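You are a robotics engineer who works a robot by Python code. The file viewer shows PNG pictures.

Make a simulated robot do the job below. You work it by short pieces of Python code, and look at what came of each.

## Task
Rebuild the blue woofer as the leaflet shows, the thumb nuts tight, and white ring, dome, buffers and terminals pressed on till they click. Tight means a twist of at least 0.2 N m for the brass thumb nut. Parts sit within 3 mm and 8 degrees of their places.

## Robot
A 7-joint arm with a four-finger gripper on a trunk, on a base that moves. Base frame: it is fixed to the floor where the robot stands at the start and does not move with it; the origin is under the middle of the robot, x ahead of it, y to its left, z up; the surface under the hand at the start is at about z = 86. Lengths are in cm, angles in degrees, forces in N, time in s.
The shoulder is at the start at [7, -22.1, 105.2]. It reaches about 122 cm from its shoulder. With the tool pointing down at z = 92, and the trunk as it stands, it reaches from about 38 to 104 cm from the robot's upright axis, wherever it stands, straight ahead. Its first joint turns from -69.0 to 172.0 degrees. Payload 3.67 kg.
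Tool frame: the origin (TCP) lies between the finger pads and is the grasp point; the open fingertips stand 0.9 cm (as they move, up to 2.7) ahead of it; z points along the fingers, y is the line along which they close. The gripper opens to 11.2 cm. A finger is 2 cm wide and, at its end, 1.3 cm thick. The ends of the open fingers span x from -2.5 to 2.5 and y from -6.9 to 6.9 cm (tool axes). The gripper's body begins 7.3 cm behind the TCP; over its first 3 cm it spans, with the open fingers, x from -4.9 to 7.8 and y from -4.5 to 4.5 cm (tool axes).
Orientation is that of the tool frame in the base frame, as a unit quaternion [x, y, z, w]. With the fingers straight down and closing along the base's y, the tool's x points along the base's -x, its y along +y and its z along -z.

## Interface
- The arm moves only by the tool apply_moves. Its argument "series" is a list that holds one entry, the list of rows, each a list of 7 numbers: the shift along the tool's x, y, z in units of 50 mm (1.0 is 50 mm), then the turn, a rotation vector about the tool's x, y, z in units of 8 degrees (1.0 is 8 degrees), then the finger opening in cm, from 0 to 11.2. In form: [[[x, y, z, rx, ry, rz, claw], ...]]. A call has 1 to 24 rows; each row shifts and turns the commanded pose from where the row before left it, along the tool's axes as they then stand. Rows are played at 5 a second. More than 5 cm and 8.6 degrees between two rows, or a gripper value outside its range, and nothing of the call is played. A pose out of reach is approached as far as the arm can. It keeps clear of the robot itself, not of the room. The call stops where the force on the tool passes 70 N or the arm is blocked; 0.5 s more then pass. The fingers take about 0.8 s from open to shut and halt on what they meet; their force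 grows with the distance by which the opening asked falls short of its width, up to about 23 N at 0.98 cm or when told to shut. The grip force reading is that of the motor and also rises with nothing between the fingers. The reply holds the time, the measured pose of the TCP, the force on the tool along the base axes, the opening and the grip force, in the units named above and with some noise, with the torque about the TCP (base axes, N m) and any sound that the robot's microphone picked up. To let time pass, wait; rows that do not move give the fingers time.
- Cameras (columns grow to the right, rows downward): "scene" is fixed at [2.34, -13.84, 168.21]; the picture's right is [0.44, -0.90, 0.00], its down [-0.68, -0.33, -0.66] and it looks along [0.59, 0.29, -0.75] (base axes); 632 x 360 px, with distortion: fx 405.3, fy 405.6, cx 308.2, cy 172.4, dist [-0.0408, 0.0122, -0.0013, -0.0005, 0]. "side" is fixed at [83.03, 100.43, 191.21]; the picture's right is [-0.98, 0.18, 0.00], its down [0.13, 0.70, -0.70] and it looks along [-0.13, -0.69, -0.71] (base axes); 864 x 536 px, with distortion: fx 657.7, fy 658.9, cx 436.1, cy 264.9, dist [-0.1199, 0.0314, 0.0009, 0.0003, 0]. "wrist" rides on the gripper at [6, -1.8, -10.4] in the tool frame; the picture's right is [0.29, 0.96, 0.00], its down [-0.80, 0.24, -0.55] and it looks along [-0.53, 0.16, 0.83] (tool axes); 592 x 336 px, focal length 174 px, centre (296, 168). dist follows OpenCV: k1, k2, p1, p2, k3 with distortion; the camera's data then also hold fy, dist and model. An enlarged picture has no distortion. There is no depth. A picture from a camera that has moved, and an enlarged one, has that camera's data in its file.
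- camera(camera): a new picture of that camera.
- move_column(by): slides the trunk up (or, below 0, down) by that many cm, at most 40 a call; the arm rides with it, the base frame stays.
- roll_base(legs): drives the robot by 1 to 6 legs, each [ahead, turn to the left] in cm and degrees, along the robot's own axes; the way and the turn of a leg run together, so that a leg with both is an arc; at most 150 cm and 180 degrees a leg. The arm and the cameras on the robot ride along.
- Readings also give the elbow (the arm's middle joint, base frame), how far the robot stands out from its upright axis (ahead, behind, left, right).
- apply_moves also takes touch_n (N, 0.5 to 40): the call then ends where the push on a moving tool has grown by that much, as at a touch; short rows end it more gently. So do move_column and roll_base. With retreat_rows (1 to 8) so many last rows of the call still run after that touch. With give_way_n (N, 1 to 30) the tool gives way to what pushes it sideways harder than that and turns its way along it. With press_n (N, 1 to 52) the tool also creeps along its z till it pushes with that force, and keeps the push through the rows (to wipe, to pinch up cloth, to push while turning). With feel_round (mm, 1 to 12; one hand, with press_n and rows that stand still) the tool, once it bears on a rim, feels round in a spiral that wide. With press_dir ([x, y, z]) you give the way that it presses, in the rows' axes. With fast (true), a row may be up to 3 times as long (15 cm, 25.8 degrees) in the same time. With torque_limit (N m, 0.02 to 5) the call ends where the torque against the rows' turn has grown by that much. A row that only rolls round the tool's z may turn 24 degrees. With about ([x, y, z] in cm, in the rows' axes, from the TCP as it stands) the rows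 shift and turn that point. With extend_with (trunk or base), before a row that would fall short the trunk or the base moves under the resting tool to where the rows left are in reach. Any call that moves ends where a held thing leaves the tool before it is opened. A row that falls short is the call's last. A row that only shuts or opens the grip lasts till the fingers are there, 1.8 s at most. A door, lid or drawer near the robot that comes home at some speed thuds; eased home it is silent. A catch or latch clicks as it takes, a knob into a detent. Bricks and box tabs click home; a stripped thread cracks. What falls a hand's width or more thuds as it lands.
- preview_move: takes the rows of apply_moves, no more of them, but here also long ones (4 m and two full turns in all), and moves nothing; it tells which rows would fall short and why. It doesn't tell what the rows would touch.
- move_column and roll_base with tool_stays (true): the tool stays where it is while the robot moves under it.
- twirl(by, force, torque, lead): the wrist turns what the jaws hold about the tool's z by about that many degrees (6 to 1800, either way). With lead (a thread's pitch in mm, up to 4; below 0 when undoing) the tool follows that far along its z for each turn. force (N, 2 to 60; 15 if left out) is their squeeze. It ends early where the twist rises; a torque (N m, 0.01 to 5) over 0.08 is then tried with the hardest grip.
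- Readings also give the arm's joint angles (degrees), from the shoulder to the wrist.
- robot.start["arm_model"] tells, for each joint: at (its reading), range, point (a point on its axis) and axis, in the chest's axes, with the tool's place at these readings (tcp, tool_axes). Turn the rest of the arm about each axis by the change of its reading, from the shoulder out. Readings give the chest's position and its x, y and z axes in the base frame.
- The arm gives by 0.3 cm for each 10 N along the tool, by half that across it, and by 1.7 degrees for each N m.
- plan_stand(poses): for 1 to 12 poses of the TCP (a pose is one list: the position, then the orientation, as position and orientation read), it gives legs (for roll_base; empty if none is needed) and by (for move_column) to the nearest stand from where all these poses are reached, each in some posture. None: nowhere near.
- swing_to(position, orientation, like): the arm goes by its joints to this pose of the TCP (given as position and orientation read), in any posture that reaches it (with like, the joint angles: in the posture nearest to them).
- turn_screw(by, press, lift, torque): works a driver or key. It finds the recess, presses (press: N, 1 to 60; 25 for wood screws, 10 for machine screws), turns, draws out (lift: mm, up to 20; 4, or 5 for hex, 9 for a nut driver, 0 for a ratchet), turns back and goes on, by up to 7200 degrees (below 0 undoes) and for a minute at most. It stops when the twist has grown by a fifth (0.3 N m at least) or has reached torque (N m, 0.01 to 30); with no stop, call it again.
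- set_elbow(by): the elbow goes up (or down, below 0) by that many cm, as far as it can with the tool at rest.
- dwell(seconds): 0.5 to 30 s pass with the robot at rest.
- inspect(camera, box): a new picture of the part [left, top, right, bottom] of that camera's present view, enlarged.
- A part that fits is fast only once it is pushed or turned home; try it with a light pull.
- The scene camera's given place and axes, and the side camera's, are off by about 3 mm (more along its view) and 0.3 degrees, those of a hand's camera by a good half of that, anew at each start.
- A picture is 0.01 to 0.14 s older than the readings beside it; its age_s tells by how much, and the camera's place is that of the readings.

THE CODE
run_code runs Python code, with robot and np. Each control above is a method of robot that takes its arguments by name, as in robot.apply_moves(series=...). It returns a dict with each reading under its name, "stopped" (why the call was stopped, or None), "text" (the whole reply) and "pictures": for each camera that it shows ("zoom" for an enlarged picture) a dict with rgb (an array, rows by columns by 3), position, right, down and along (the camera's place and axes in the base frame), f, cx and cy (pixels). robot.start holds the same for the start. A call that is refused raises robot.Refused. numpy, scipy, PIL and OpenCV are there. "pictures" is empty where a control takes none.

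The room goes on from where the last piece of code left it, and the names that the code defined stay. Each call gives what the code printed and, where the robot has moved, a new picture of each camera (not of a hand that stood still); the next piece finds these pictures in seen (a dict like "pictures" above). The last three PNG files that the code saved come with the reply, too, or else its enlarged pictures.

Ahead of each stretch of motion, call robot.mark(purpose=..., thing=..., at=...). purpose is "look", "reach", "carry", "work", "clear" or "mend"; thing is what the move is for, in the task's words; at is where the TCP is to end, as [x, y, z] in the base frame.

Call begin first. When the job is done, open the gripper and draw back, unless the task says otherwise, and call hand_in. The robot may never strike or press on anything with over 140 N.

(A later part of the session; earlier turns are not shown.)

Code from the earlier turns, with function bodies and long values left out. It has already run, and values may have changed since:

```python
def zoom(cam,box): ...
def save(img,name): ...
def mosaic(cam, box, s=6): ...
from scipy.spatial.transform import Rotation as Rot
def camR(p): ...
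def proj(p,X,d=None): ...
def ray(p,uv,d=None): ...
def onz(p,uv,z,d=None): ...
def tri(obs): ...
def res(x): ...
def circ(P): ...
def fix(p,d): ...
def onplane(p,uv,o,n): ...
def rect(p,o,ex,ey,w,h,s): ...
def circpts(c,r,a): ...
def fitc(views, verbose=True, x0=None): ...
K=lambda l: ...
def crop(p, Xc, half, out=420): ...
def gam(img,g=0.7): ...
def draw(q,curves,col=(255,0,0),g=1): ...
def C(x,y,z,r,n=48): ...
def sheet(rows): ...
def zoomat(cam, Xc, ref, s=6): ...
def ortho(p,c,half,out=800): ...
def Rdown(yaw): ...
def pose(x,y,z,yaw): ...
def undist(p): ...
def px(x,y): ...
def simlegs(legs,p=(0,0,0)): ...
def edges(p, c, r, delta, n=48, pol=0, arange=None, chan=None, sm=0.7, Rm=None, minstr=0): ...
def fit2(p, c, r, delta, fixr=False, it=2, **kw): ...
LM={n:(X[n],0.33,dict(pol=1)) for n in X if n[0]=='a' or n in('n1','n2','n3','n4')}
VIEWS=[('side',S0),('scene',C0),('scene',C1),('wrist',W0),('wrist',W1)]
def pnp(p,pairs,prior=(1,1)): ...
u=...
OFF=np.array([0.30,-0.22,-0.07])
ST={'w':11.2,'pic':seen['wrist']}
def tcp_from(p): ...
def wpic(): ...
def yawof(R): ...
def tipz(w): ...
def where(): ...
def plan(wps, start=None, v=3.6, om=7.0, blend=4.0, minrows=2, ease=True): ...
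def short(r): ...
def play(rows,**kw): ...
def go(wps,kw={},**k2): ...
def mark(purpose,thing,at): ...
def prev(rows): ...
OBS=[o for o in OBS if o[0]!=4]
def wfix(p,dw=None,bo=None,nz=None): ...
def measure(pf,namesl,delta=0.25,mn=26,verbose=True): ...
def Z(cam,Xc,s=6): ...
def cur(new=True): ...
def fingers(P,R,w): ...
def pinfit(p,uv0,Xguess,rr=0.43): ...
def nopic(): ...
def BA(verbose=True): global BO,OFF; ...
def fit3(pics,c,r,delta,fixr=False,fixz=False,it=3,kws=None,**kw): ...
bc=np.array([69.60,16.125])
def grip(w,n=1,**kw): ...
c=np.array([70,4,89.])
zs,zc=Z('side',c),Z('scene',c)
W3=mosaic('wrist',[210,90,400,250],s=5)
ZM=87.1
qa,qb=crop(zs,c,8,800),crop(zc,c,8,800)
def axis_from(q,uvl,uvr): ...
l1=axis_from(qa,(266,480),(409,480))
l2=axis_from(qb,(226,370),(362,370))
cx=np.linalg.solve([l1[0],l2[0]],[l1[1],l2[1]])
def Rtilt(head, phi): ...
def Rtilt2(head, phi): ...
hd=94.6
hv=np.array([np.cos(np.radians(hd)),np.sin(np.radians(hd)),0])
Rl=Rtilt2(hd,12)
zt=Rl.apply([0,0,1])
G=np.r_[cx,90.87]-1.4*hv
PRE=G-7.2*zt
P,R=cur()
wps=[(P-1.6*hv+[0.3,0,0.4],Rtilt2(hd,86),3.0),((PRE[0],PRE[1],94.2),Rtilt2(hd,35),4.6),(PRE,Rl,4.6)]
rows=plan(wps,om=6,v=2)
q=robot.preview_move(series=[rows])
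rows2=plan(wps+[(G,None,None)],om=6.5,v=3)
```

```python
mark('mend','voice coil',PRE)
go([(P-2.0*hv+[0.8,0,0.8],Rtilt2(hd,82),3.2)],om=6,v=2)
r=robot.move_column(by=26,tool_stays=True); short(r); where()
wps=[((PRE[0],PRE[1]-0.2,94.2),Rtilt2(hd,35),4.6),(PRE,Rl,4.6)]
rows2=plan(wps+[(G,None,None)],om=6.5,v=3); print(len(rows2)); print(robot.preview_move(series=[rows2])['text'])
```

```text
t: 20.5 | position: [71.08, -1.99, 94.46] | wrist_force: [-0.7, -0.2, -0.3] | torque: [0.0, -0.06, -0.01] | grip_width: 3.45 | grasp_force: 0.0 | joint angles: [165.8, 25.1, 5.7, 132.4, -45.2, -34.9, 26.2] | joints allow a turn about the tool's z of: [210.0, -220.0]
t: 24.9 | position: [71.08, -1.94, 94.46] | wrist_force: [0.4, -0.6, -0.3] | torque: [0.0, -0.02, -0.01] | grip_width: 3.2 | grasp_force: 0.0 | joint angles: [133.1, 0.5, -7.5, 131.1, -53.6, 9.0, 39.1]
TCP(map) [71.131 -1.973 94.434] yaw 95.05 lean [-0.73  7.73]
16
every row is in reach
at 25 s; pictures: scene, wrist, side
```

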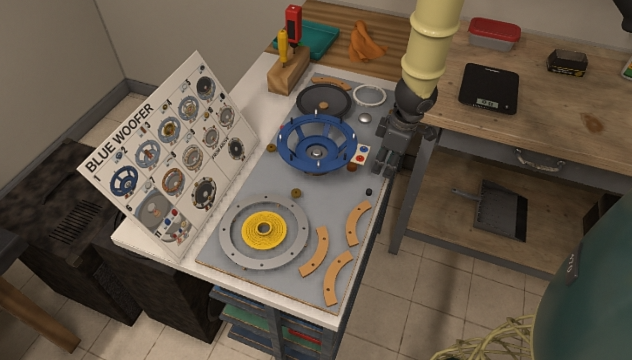

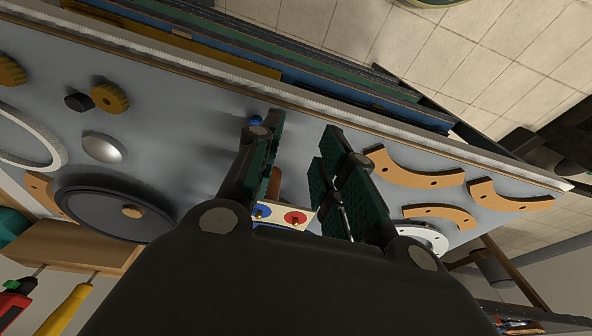

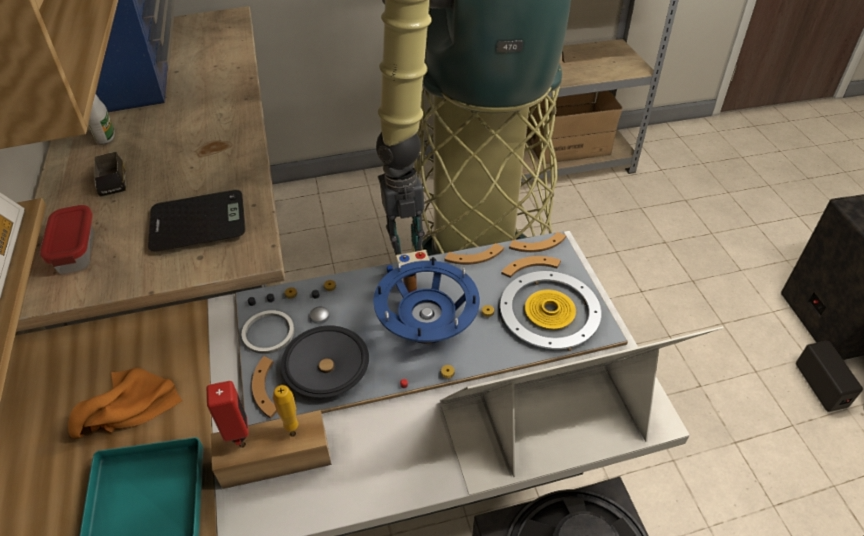

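```python
go(wps,om=5.5,v=2); P,R=where(); print('want',PRE, 'rot err',np.degrees((R*Rl.inv()).as_rotvec()))
zs,zc=Z('side',P),Z('scene',P+[0,2,0])
a,b=crop(zs,P,9,800),crop(zc,P+[0,2,0],9,800)
save(np.hstack([draw(a,fingers(P,R,4.6),g=.5),draw(b,fingers(P,R,4.6),g=.5)]),'a.png')
```

```text
t: 28.3 | position: [72.23, -1.77, 92.4] | wrist_force: [-0.6, 0.7, 0.3] | torque: [-0.01, 0.03, -0.03] | grip_width: 4.63 | grasp_force: 0.0 | joint angles: [101.5, 1.7, -13.1, 135.6, -16.5, 113.7, 3.5] | joints allow a turn about the tool's z of: [230.0, -180.0]
TCP(map) [72.101 -1.839 92.367] yaw 92.72 lean [-4.05 55.88]
want [72.271 -1.748 92.367] rot err [-0.083  0.285 -0.518]
at 28 s; pictures: scene, wrist, side, a.png
```

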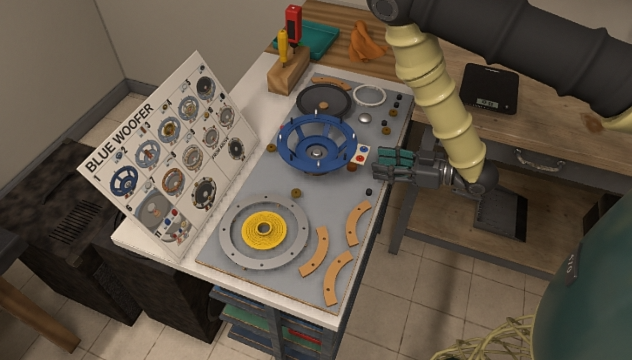

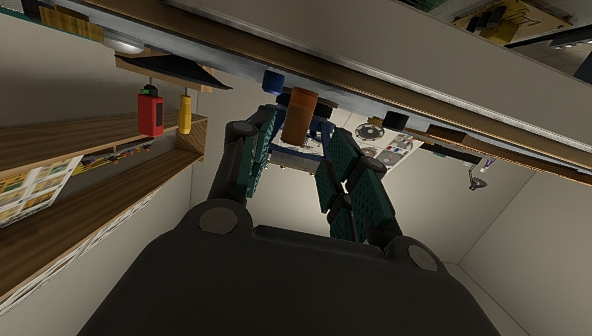

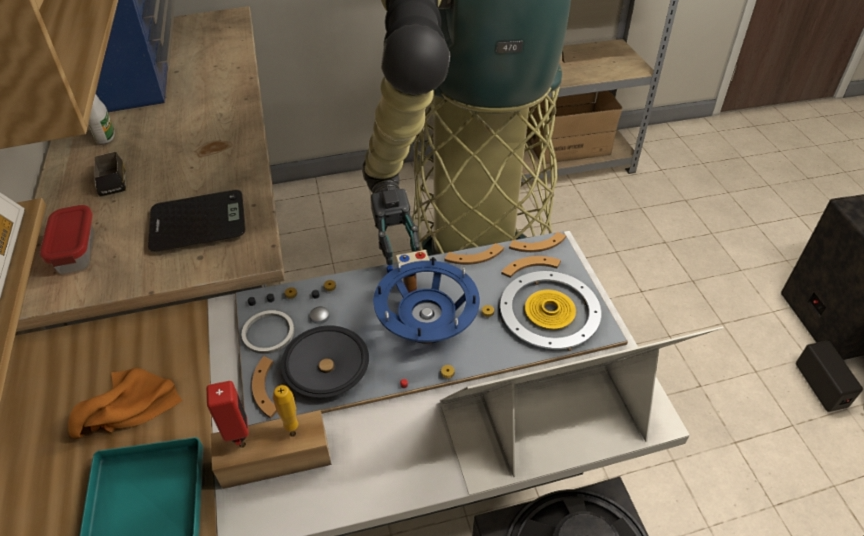

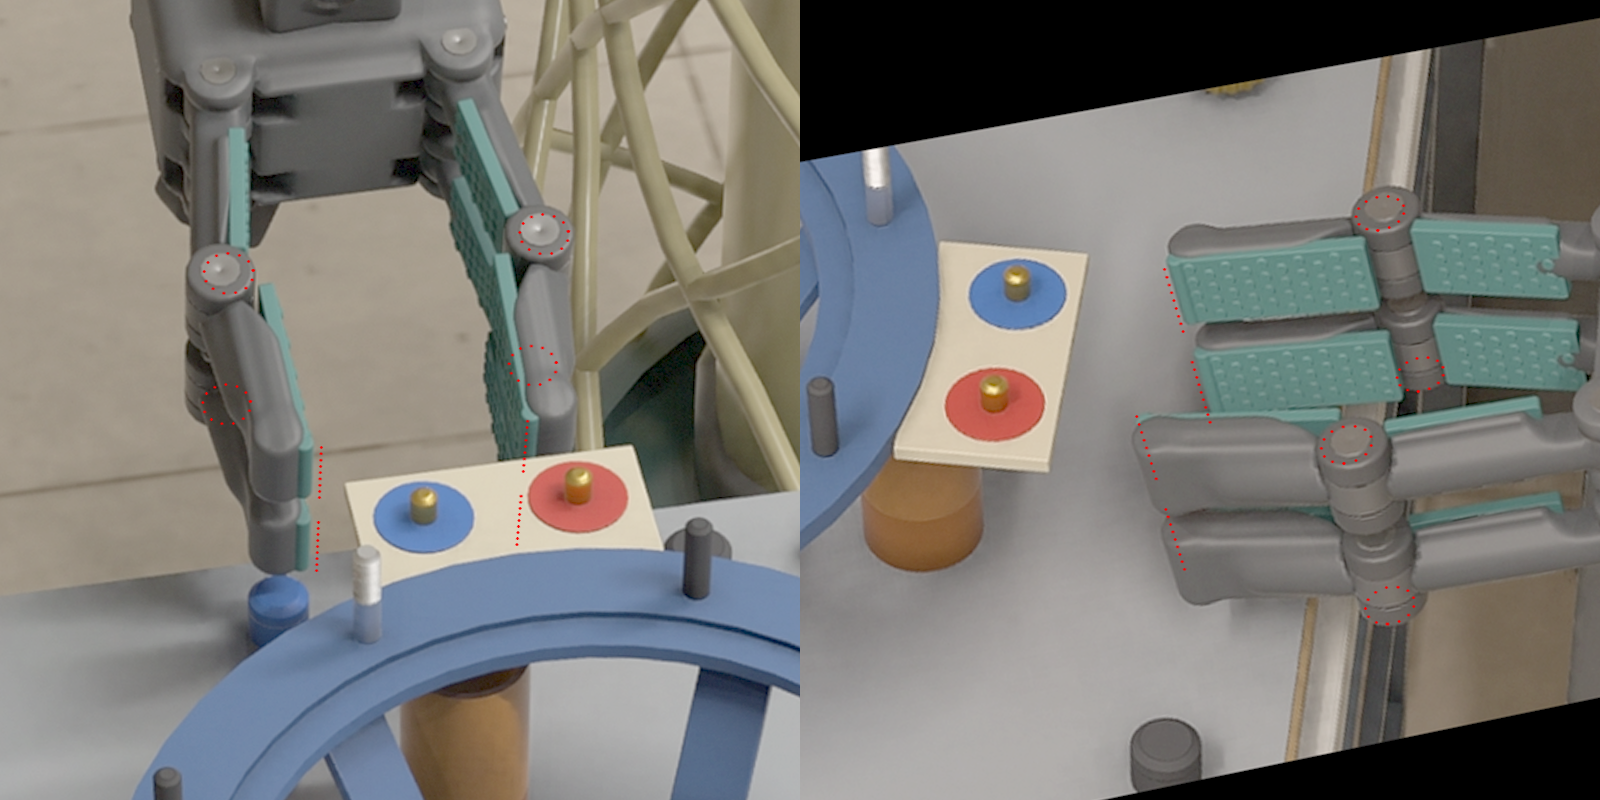

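```python
W4=mosaic('wrist',[60,0,520,190],s=6); W4f=wfix(W4)
print(W4f['position'])
a=crop(W4f,(90.5,23.6,89),10,1400); b=crop(W4f,(71.6,6.67,90.5),7,1400)
save(gam(a['rgb'],.5)[450:950],'a.png')
save(draw(b,[C(*cx,87.3,1.41),C(*cx,92.99,1.41)],g=.5)[200:1200],'b.png')
c_=crop(W4f,(95,5,88),7,1400); save(gam(c_['rgb'],.5)[450:950],'c.png')
```

```text
[ 74.899 -13.152  88.419]
at 28 s; pictures: a.png, b.png, c.png
```

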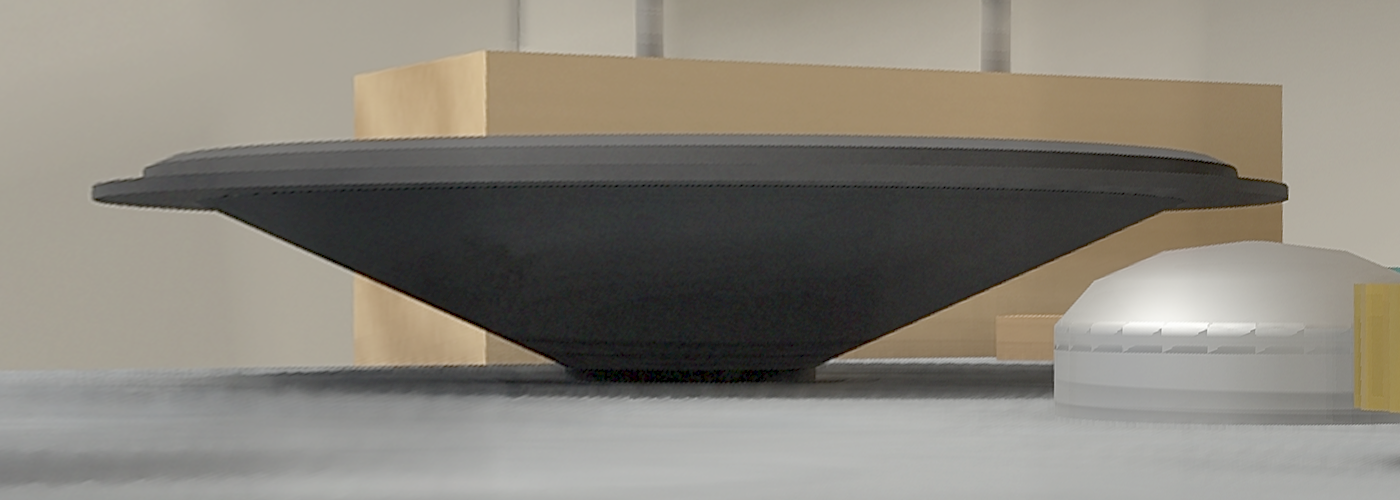

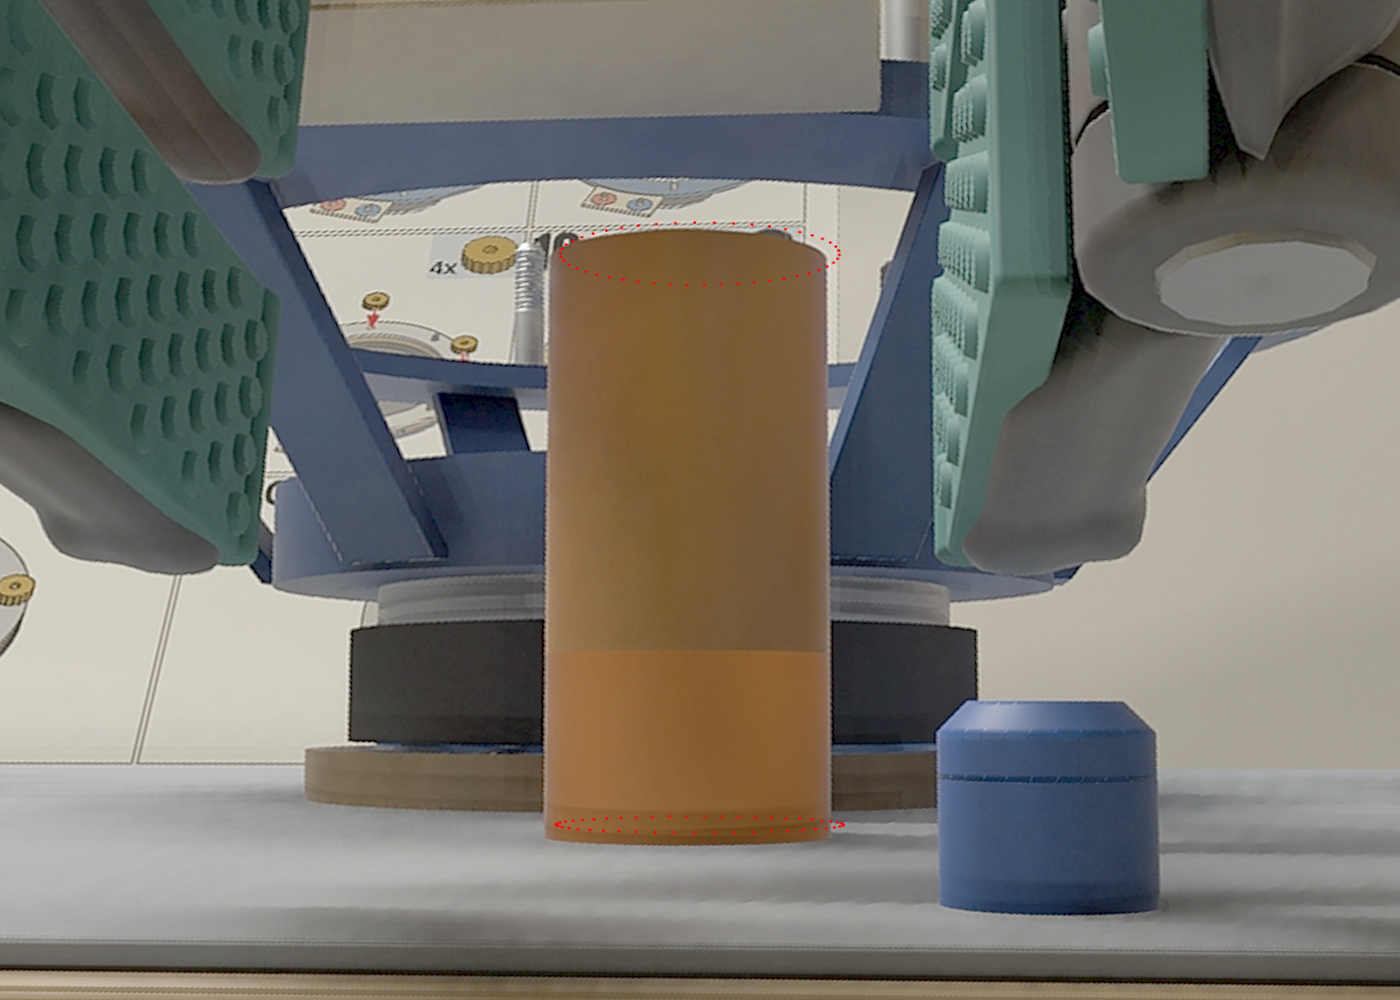

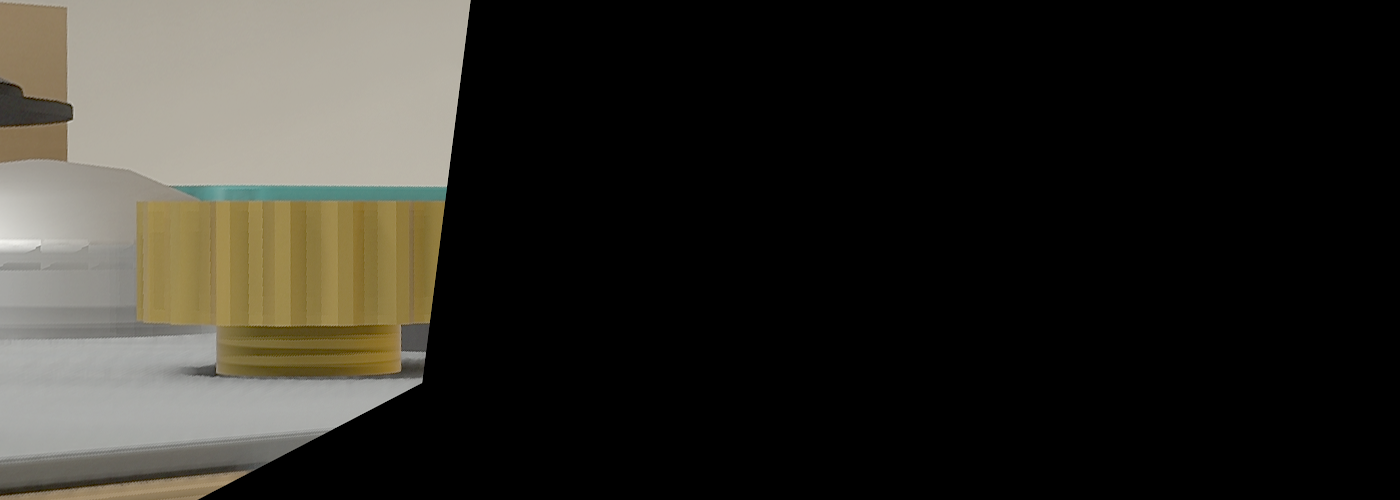

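```python
mark('mend','voice coil',G)
rows=plan([(G,Rl,4.6)],start=(PRE+[-0.03,0,0],Rl),v=1.2)
r=play(rows,touch_n=5); P,R=where(); print('want',G)
def look(Xc,half=6,curves=[],g=.55,name='a.png',wr=True,size=640):
    global LZ
    LZ={}
    ims=[]
    for cam in (('side','scene','wrist') if wr else ('side','scene')):
        s=6
        if cam=='wrist':
            dist=np.linalg.norm(np.array(Xc)-OFF-ST['pic']['position']); s=float(np.clip(336/(174.2*2*half/dist)*0.9,1,6))
        p=Z(cam,Xc,s); LZ[cam]=p; q=crop(p,Xc,half,size); LZ[cam+'c']=q; ims.append(draw(q,curves,g=g))
    save(np.hstack(ims),name)
look((cx[0],cx[1]-1,90.5),6)
```

```text
t: 31.6 | position: [71.8, 5.35, 90.99] | wrist_force: [-0.1, -0.1, 0.3] | torque: [0.0, 0.01, 0.0] | grip_width: 4.63 | grasp_force: 0.1 | joint angles: [103.7, 0.7, -10.9, 128.4, -14.1, 104.3, 4.3] | joints allow a turn about the tool's z of: [230.0, -200.0]
TCP(map) [71.654  5.221 90.954] yaw 94.62 lean [-4.02 55.94]
want [71.706  5.272 90.87 ]
at 32 s; pictures: scene, wrist, side, a.png
```

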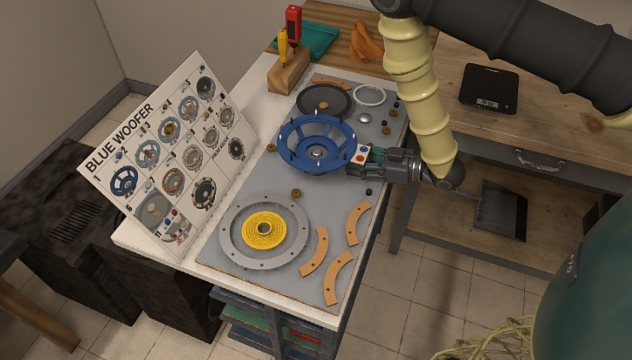

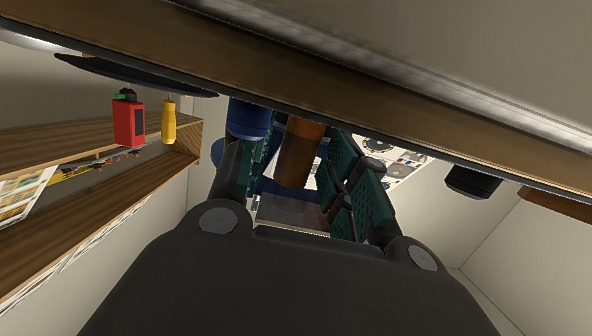

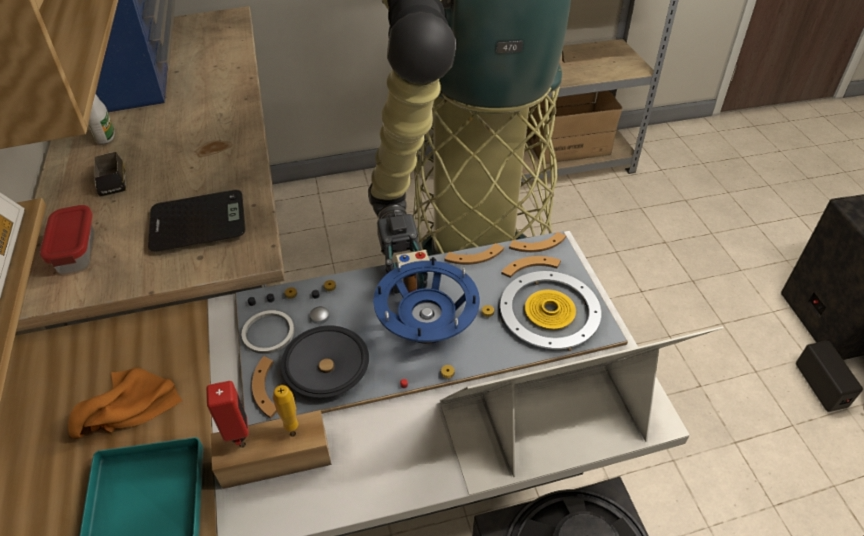

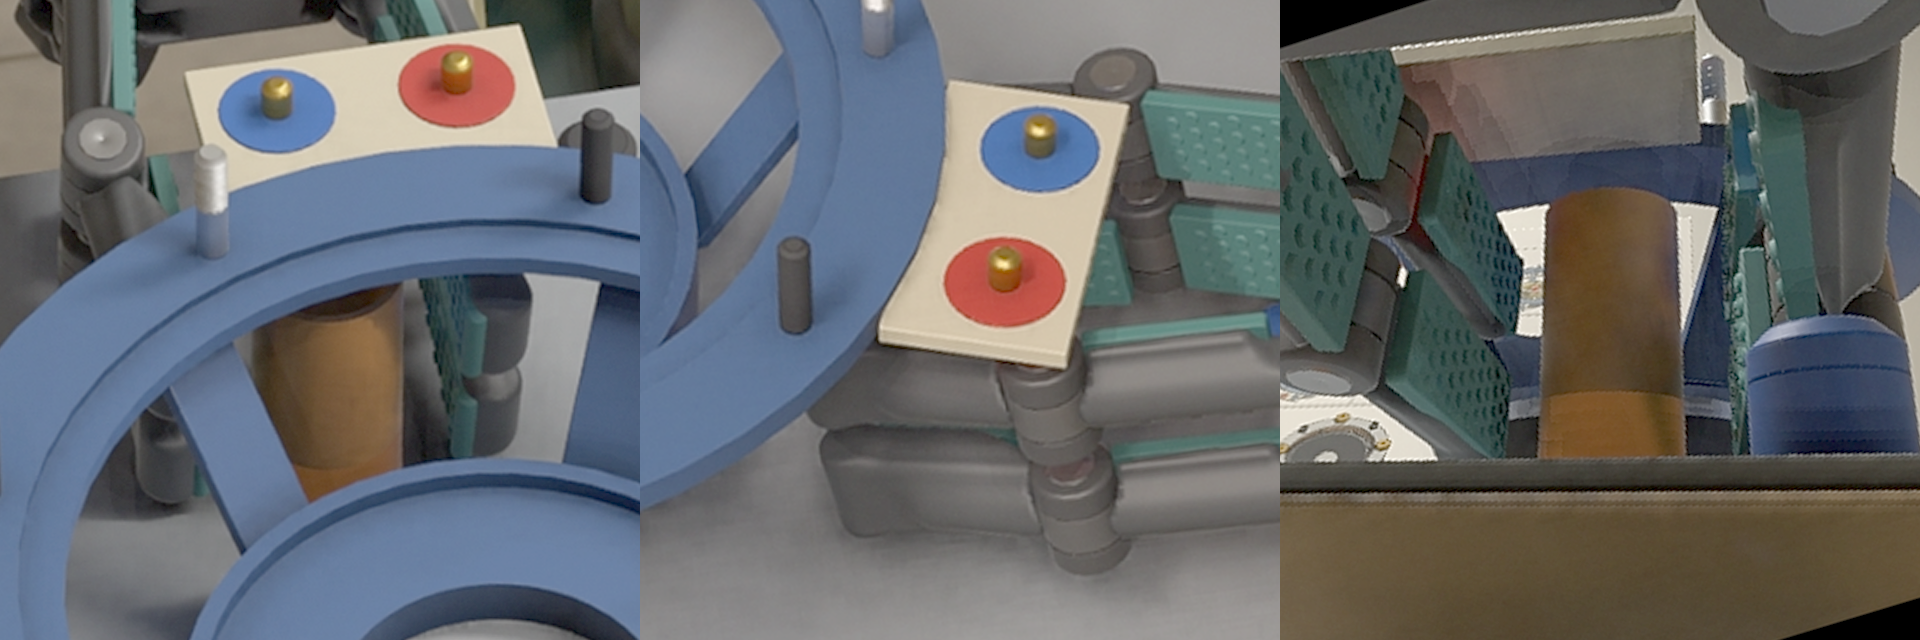

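```python
ims=[]
Xc=np.array([cx[0],cx[1],90.5])
def wsnap(Xc,half=4,size=480,g=.55):
    wpic(); dist=np.linalg.norm(np.array(Xc)-OFF-ST['pic']['position']); s=float(np.clip(336/(174.2*2*half/dist)*0.9,1,6))
    return gam(crop(Z('wrist',Xc,s),Xc,half,size)['rgb'],g)
play([[0,0,0,0,0,0,w] for w in(3.9,3.25)]); ims.append(wsnap(Xc))
grip(2.85); ims.append(wsnap(Xc))
grip(2.45); ims.append(wsnap(Xc))
save(np.hstack(ims),'a.png')
```

```text
t: 32.4 | position: [71.76, 5.33, 91.03] | wrist_force: [-0.5, -0.2, -0.6] | mean force: [0.09, -0.13, 0.03] | torque: [-0.02, -0.02, 0.0] | grip_width: 3.23 | grasp_force: 0.1 | joint angles: [103.8, 0.7, -10.9, 128.5, -14.1, 104.3, 4.3] | joints allow a turn about the tool's z of: [230.0, -200.0]
t: 32.8 | position: [71.79, 5.34, 91.0] | wrist_force: [0.1, 1.0, 0.7] | mean force: [0.21, -0.03, -0.04] | torque: [-0.03, -0.01, -0.03] | grip_width: 2.79 | grasp_force: 0.1 | joint angles: [103.7, 0.7, -10.9, 128.5, -14.1, 104.2, 4.4] | joints allow a turn about the tool's z of: [230.0, -200.0]
t: 33.1 | position: [71.76, 5.32, 91.0] | wrist_force: [1.5, 0.6, 1.4] | mean force: [0.45, 0.35, 0.37] | torque: [-0.01, -0.02, 0.01] | grip_width: 2.79 | grasp_force: 7.9 | joint angles: [103.7, 0.7, -10.8, 128.5, -14.0, 104.3, 4.3] | joints allow a turn about the tool's z of: [230.0, -200.0]
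at 33 s; pictures: scene, wrist, side, a.png
```

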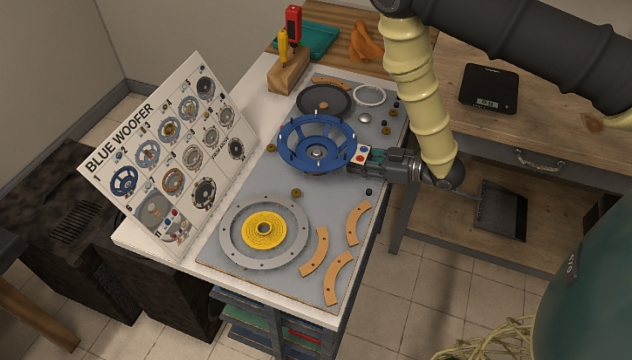

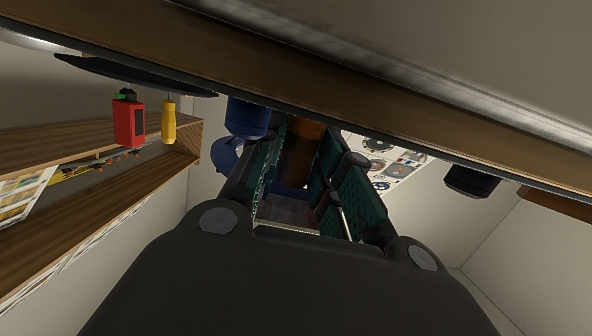

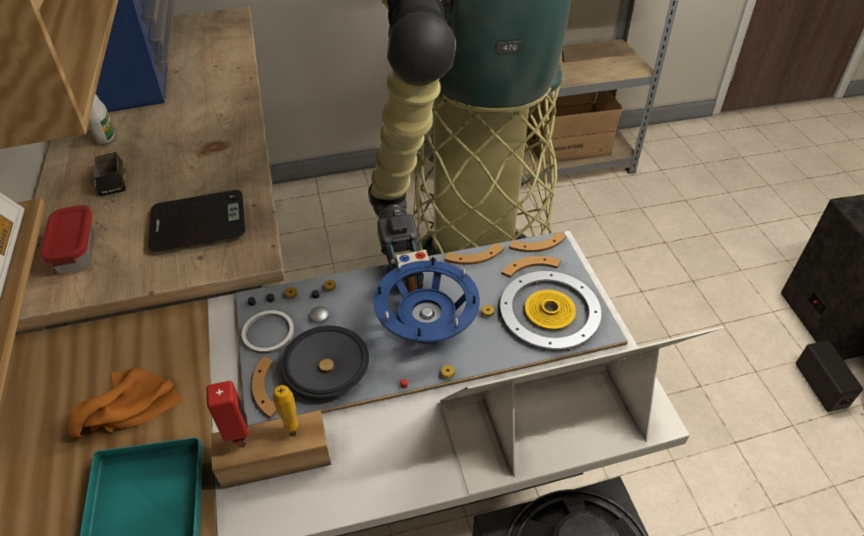

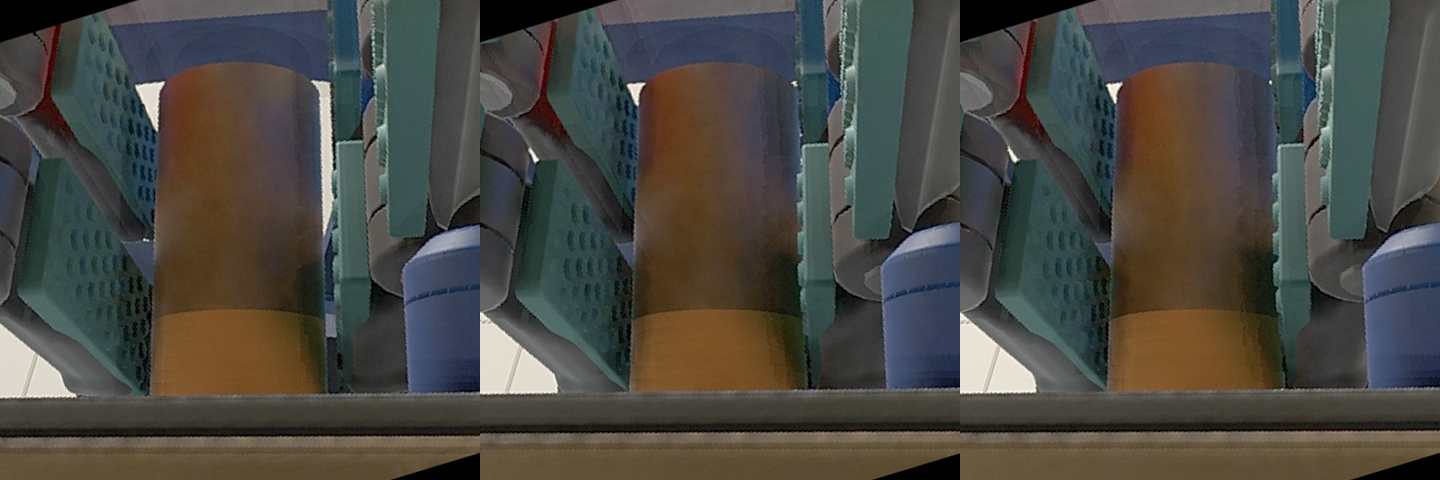

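```python
G0=G+[0,0,0.05]
SD=np.array([80.6,2.4]); G2=np.r_[SD,90.92]-1.4*hv
mark('mend','voice coil',G2)
rows=plan([(G0-0.8*hv+[0,0,0.25],None,None),(G0-5.8*hv+[0,0,0.8],None,None),(G0-7.0*hv+[0.6,0,2.6],None,None),(G2+[0,-1.2,2.6],None,None),(G2+[0,0,0.5],None,None)],start=(G0,Rl),v=1.5,blend=1.0)
print(len(rows)); prev(rows)
r=play(rows); where()
look((SD[0],SD[1],90),5,[C(*SD,87.2,1.41)])
```

```text
15
every row is in reach
t: 36.5 | position: [80.7, 1.04, 91.49] | wrist_force: [0.6, -0.3, 0.0] | torque: [0.02, 0.02, -0.02] | grip_width: 2.79 | grasp_force: 8.0 | joint angles: [104.8, 14.7, -16.0, 128.9, -29.5, 104.9, -1.2] | joints allow a turn about the tool's z of: [220.0, -220.0]
TCP(map) [80.644  1.083 91.527] yaw 93.90 lean [-4.17 55.91]
at 36 s; pictures: scene, wrist, side, a.png
```

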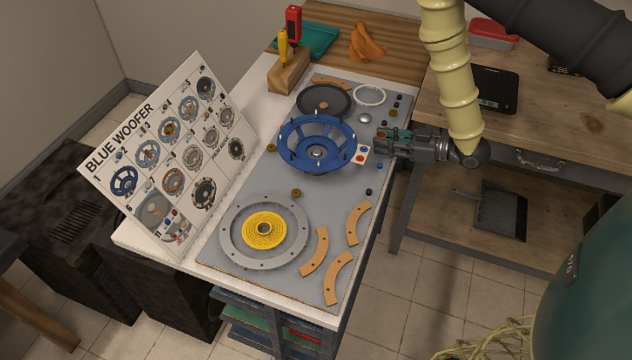

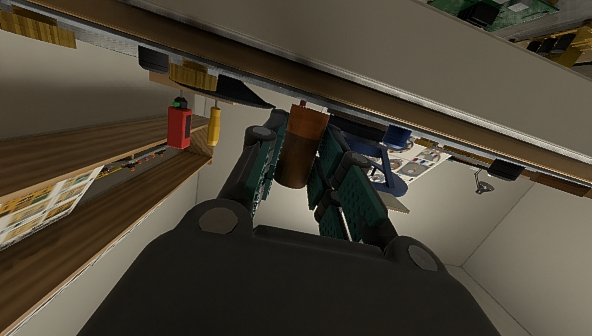

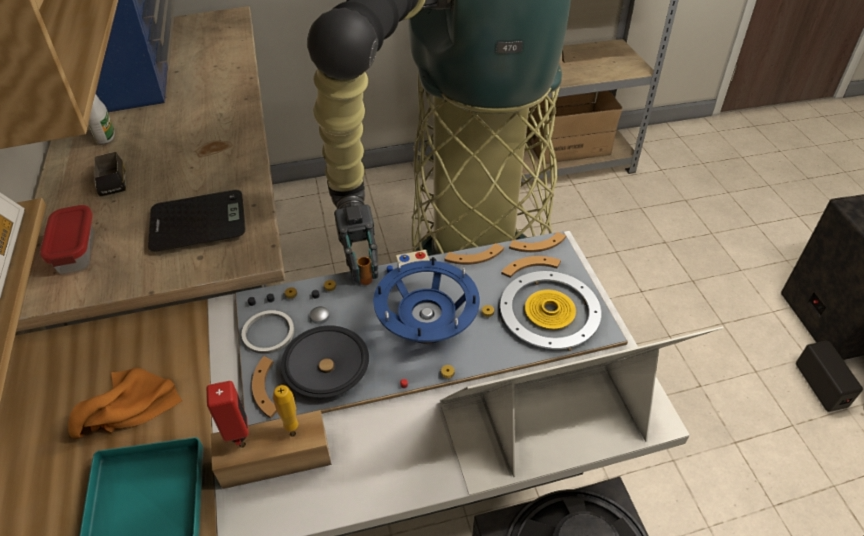

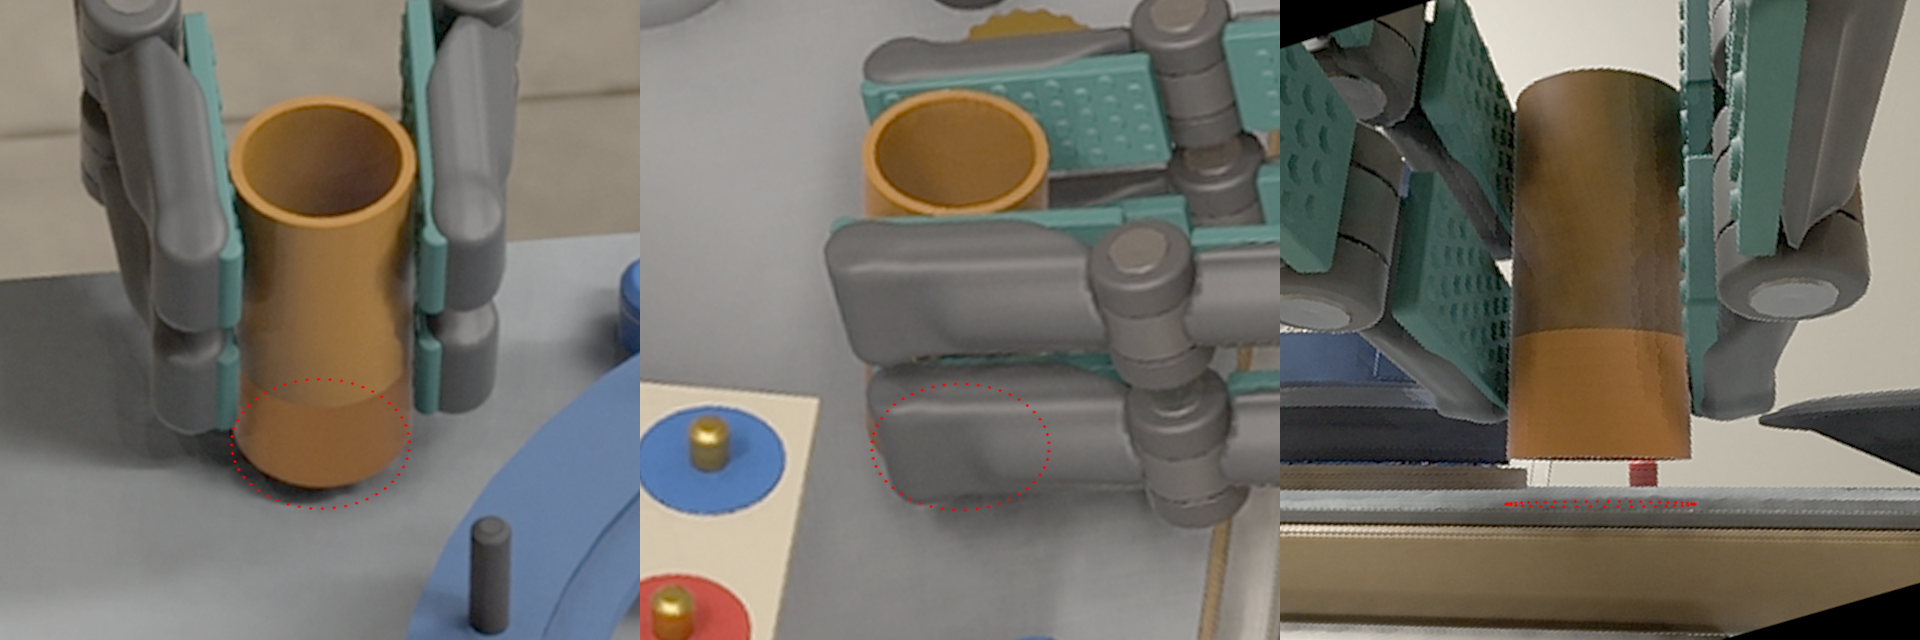

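```python
def rel(d,n,w=None,R=None):
    # n equal rows of a world shift d
    R=cur()[1] if R is None else R
    return [[float(x) for x in R.inv().apply(np.array(d,float)/n)/5]+[0,0,0,ST['w'] if w is None else w] for i in range(n)]
r=play(rel([0,0,-0.75],5),touch_n=2); P,R=where()
play([[0,0,0,0,0,0,w] for w in(3.2,4.0,5.0)])
zs,zc=Z('side',(80.6,2.4,91)),Z('scene',(80.6,2.4,91))
o=fit3([zs,zc],(80.6,2.4,92.95),1.24,0.2,pol=1); print(o); coil=o[0][:3]
H=np.r_[coil[:2],100.0]+1.5*hv
wps=[(P+[0,-0.5,5.8],Rtilt2(hd,16),None),(P+[0,-0.3,9.0],Rtilt2(hd,50),None),(H,Rdown(hd),4.6)]
rows=plan(wps,om=6,v=2,blend=2); print(len(rows)); prev(rows); nopic()
```

```text
t: 38.1 | position: [80.66, 1.05, 90.89] | wrist_force: [1.0, 0.5, 2.3] | torque: [0.03, -0.03, -0.03] | grip_width: 2.79 | grasp_force: 7.8 | joint angles: [104.0, 14.8, -15.6, 128.4, -29.3, 105.2, -1.4] | joints allow a turn about the tool's z of: [220.0, -220.0] | stopped in row 5: the force on the tool changed by as much as was asked; the commanded pose now lies on the row's line, as far along as the tool got
TCP(map) [80.668  0.948 90.946] yaw 94.28 lean [-4.1  55.94]
t: 39.8 | position: [80.63, 1.0, 90.94] | wrist_force: [-1.2, -0.1, -0.6] | mean force: [0.15, -0.05, 0.26] | torque: [0.0, 0.03, 0.0] | grip_width: 4.96 | grasp_force: 0.0 | joint angles: [104.1, 14.8, -15.6, 128.5, -29.3, 105.2, -1.4] | joints allow a turn about the tool's z of: [220.0, -220.0]
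(array([80.49 ,  2.416, 92.981,  1.238]), 0.002, 98)
18
every row is in reach
at 40 s; pictures: scene, wrist, side
```

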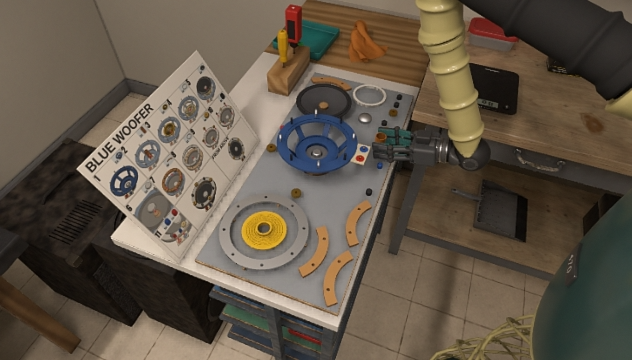

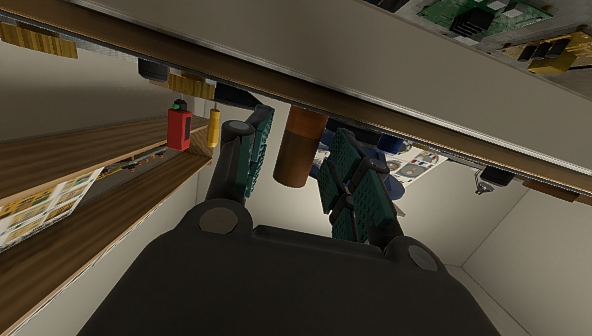

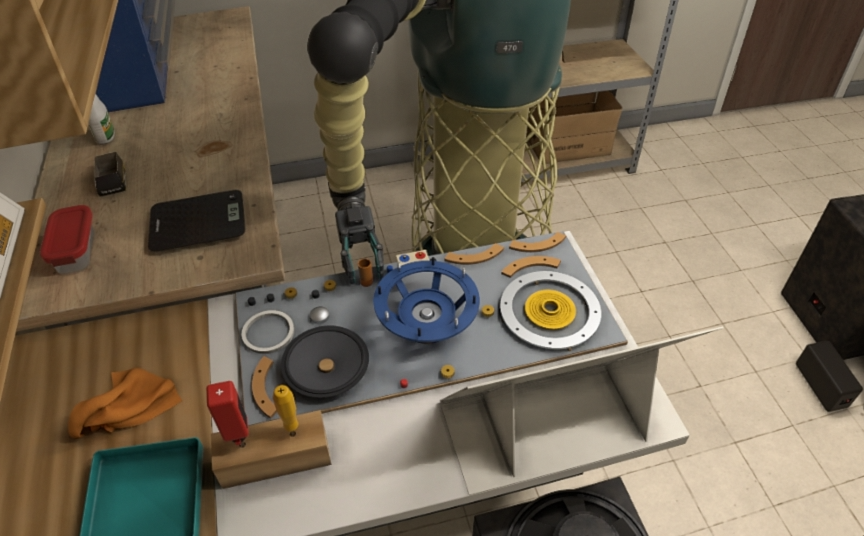

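```python
mark('mend','voice coil',H)
r=play(rows); where()
r=robot.move_column(by=-23,tool_stays=True); short(r); P,R=where(); print('want',H)
W5=mosaic('wrist',[20,20,480,200],s=4); VIEWS.append(('wrist',W5)); LM['coil2']=(coil.copy(),1.24,dict(pol=1))
vi=len(VIEWS)-1
for n,uv in measure(wfix(W5),[n for n in LM if n!='coil']).items(): OBS.append((vi,n,uv))
save(draw(wfix(W5),[C(*coil,1.24,24)]+fingers(P,R,4.6)),'a.png')
```

```text
t: 44.0 | position: [80.46, 3.97, 99.82] | wrist_force: [-0.1, -0.3, -0.4] | torque: [0.01, -0.02, -0.03] | grip_width: 4.59 | grasp_force: 0.1 | joint angles: [130.0, -12.8, -27.2, 118.1, -119.4, 32.9, 105.1] | joints allow a turn about the tool's z of: [50.0, -310.0]
TCP(map) [80.446  3.958 99.953] yaw 94.88 lean [ 0.19 -0.34]
t: 45.6 | position: [80.45, 3.96, 99.84] | wrist_force: [0.5, 0.0, -0.6] | torque: [0.0, -0.02, -0.01] | grip_width: 4.59 | grasp_force: 0.1 | joint angles: [134.9, -15.8, -29.9, 119.1, -123.6, 38.5, 108.5] | out of reach, approached as far as the arm can: row 1
TCP(map) [80.441  3.952 99.972] yaw 94.87 lean [ 0.16 -0.26]
want [ 80.37    3.911 100.   ]
a1a(0.03,-0.02) a1b(0.04,-0.03) a3a(0.04,-0.03) a4a(0.10,0.08) a4b(0.10,0.09) n3(0.06,0.01) n4(0.09,0.02) h7(0.05,-0.04) dr(0.00,-0.00) coil2(0.03,0.01)
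at 46 s; pictures: scene, wrist, side, a.png
```

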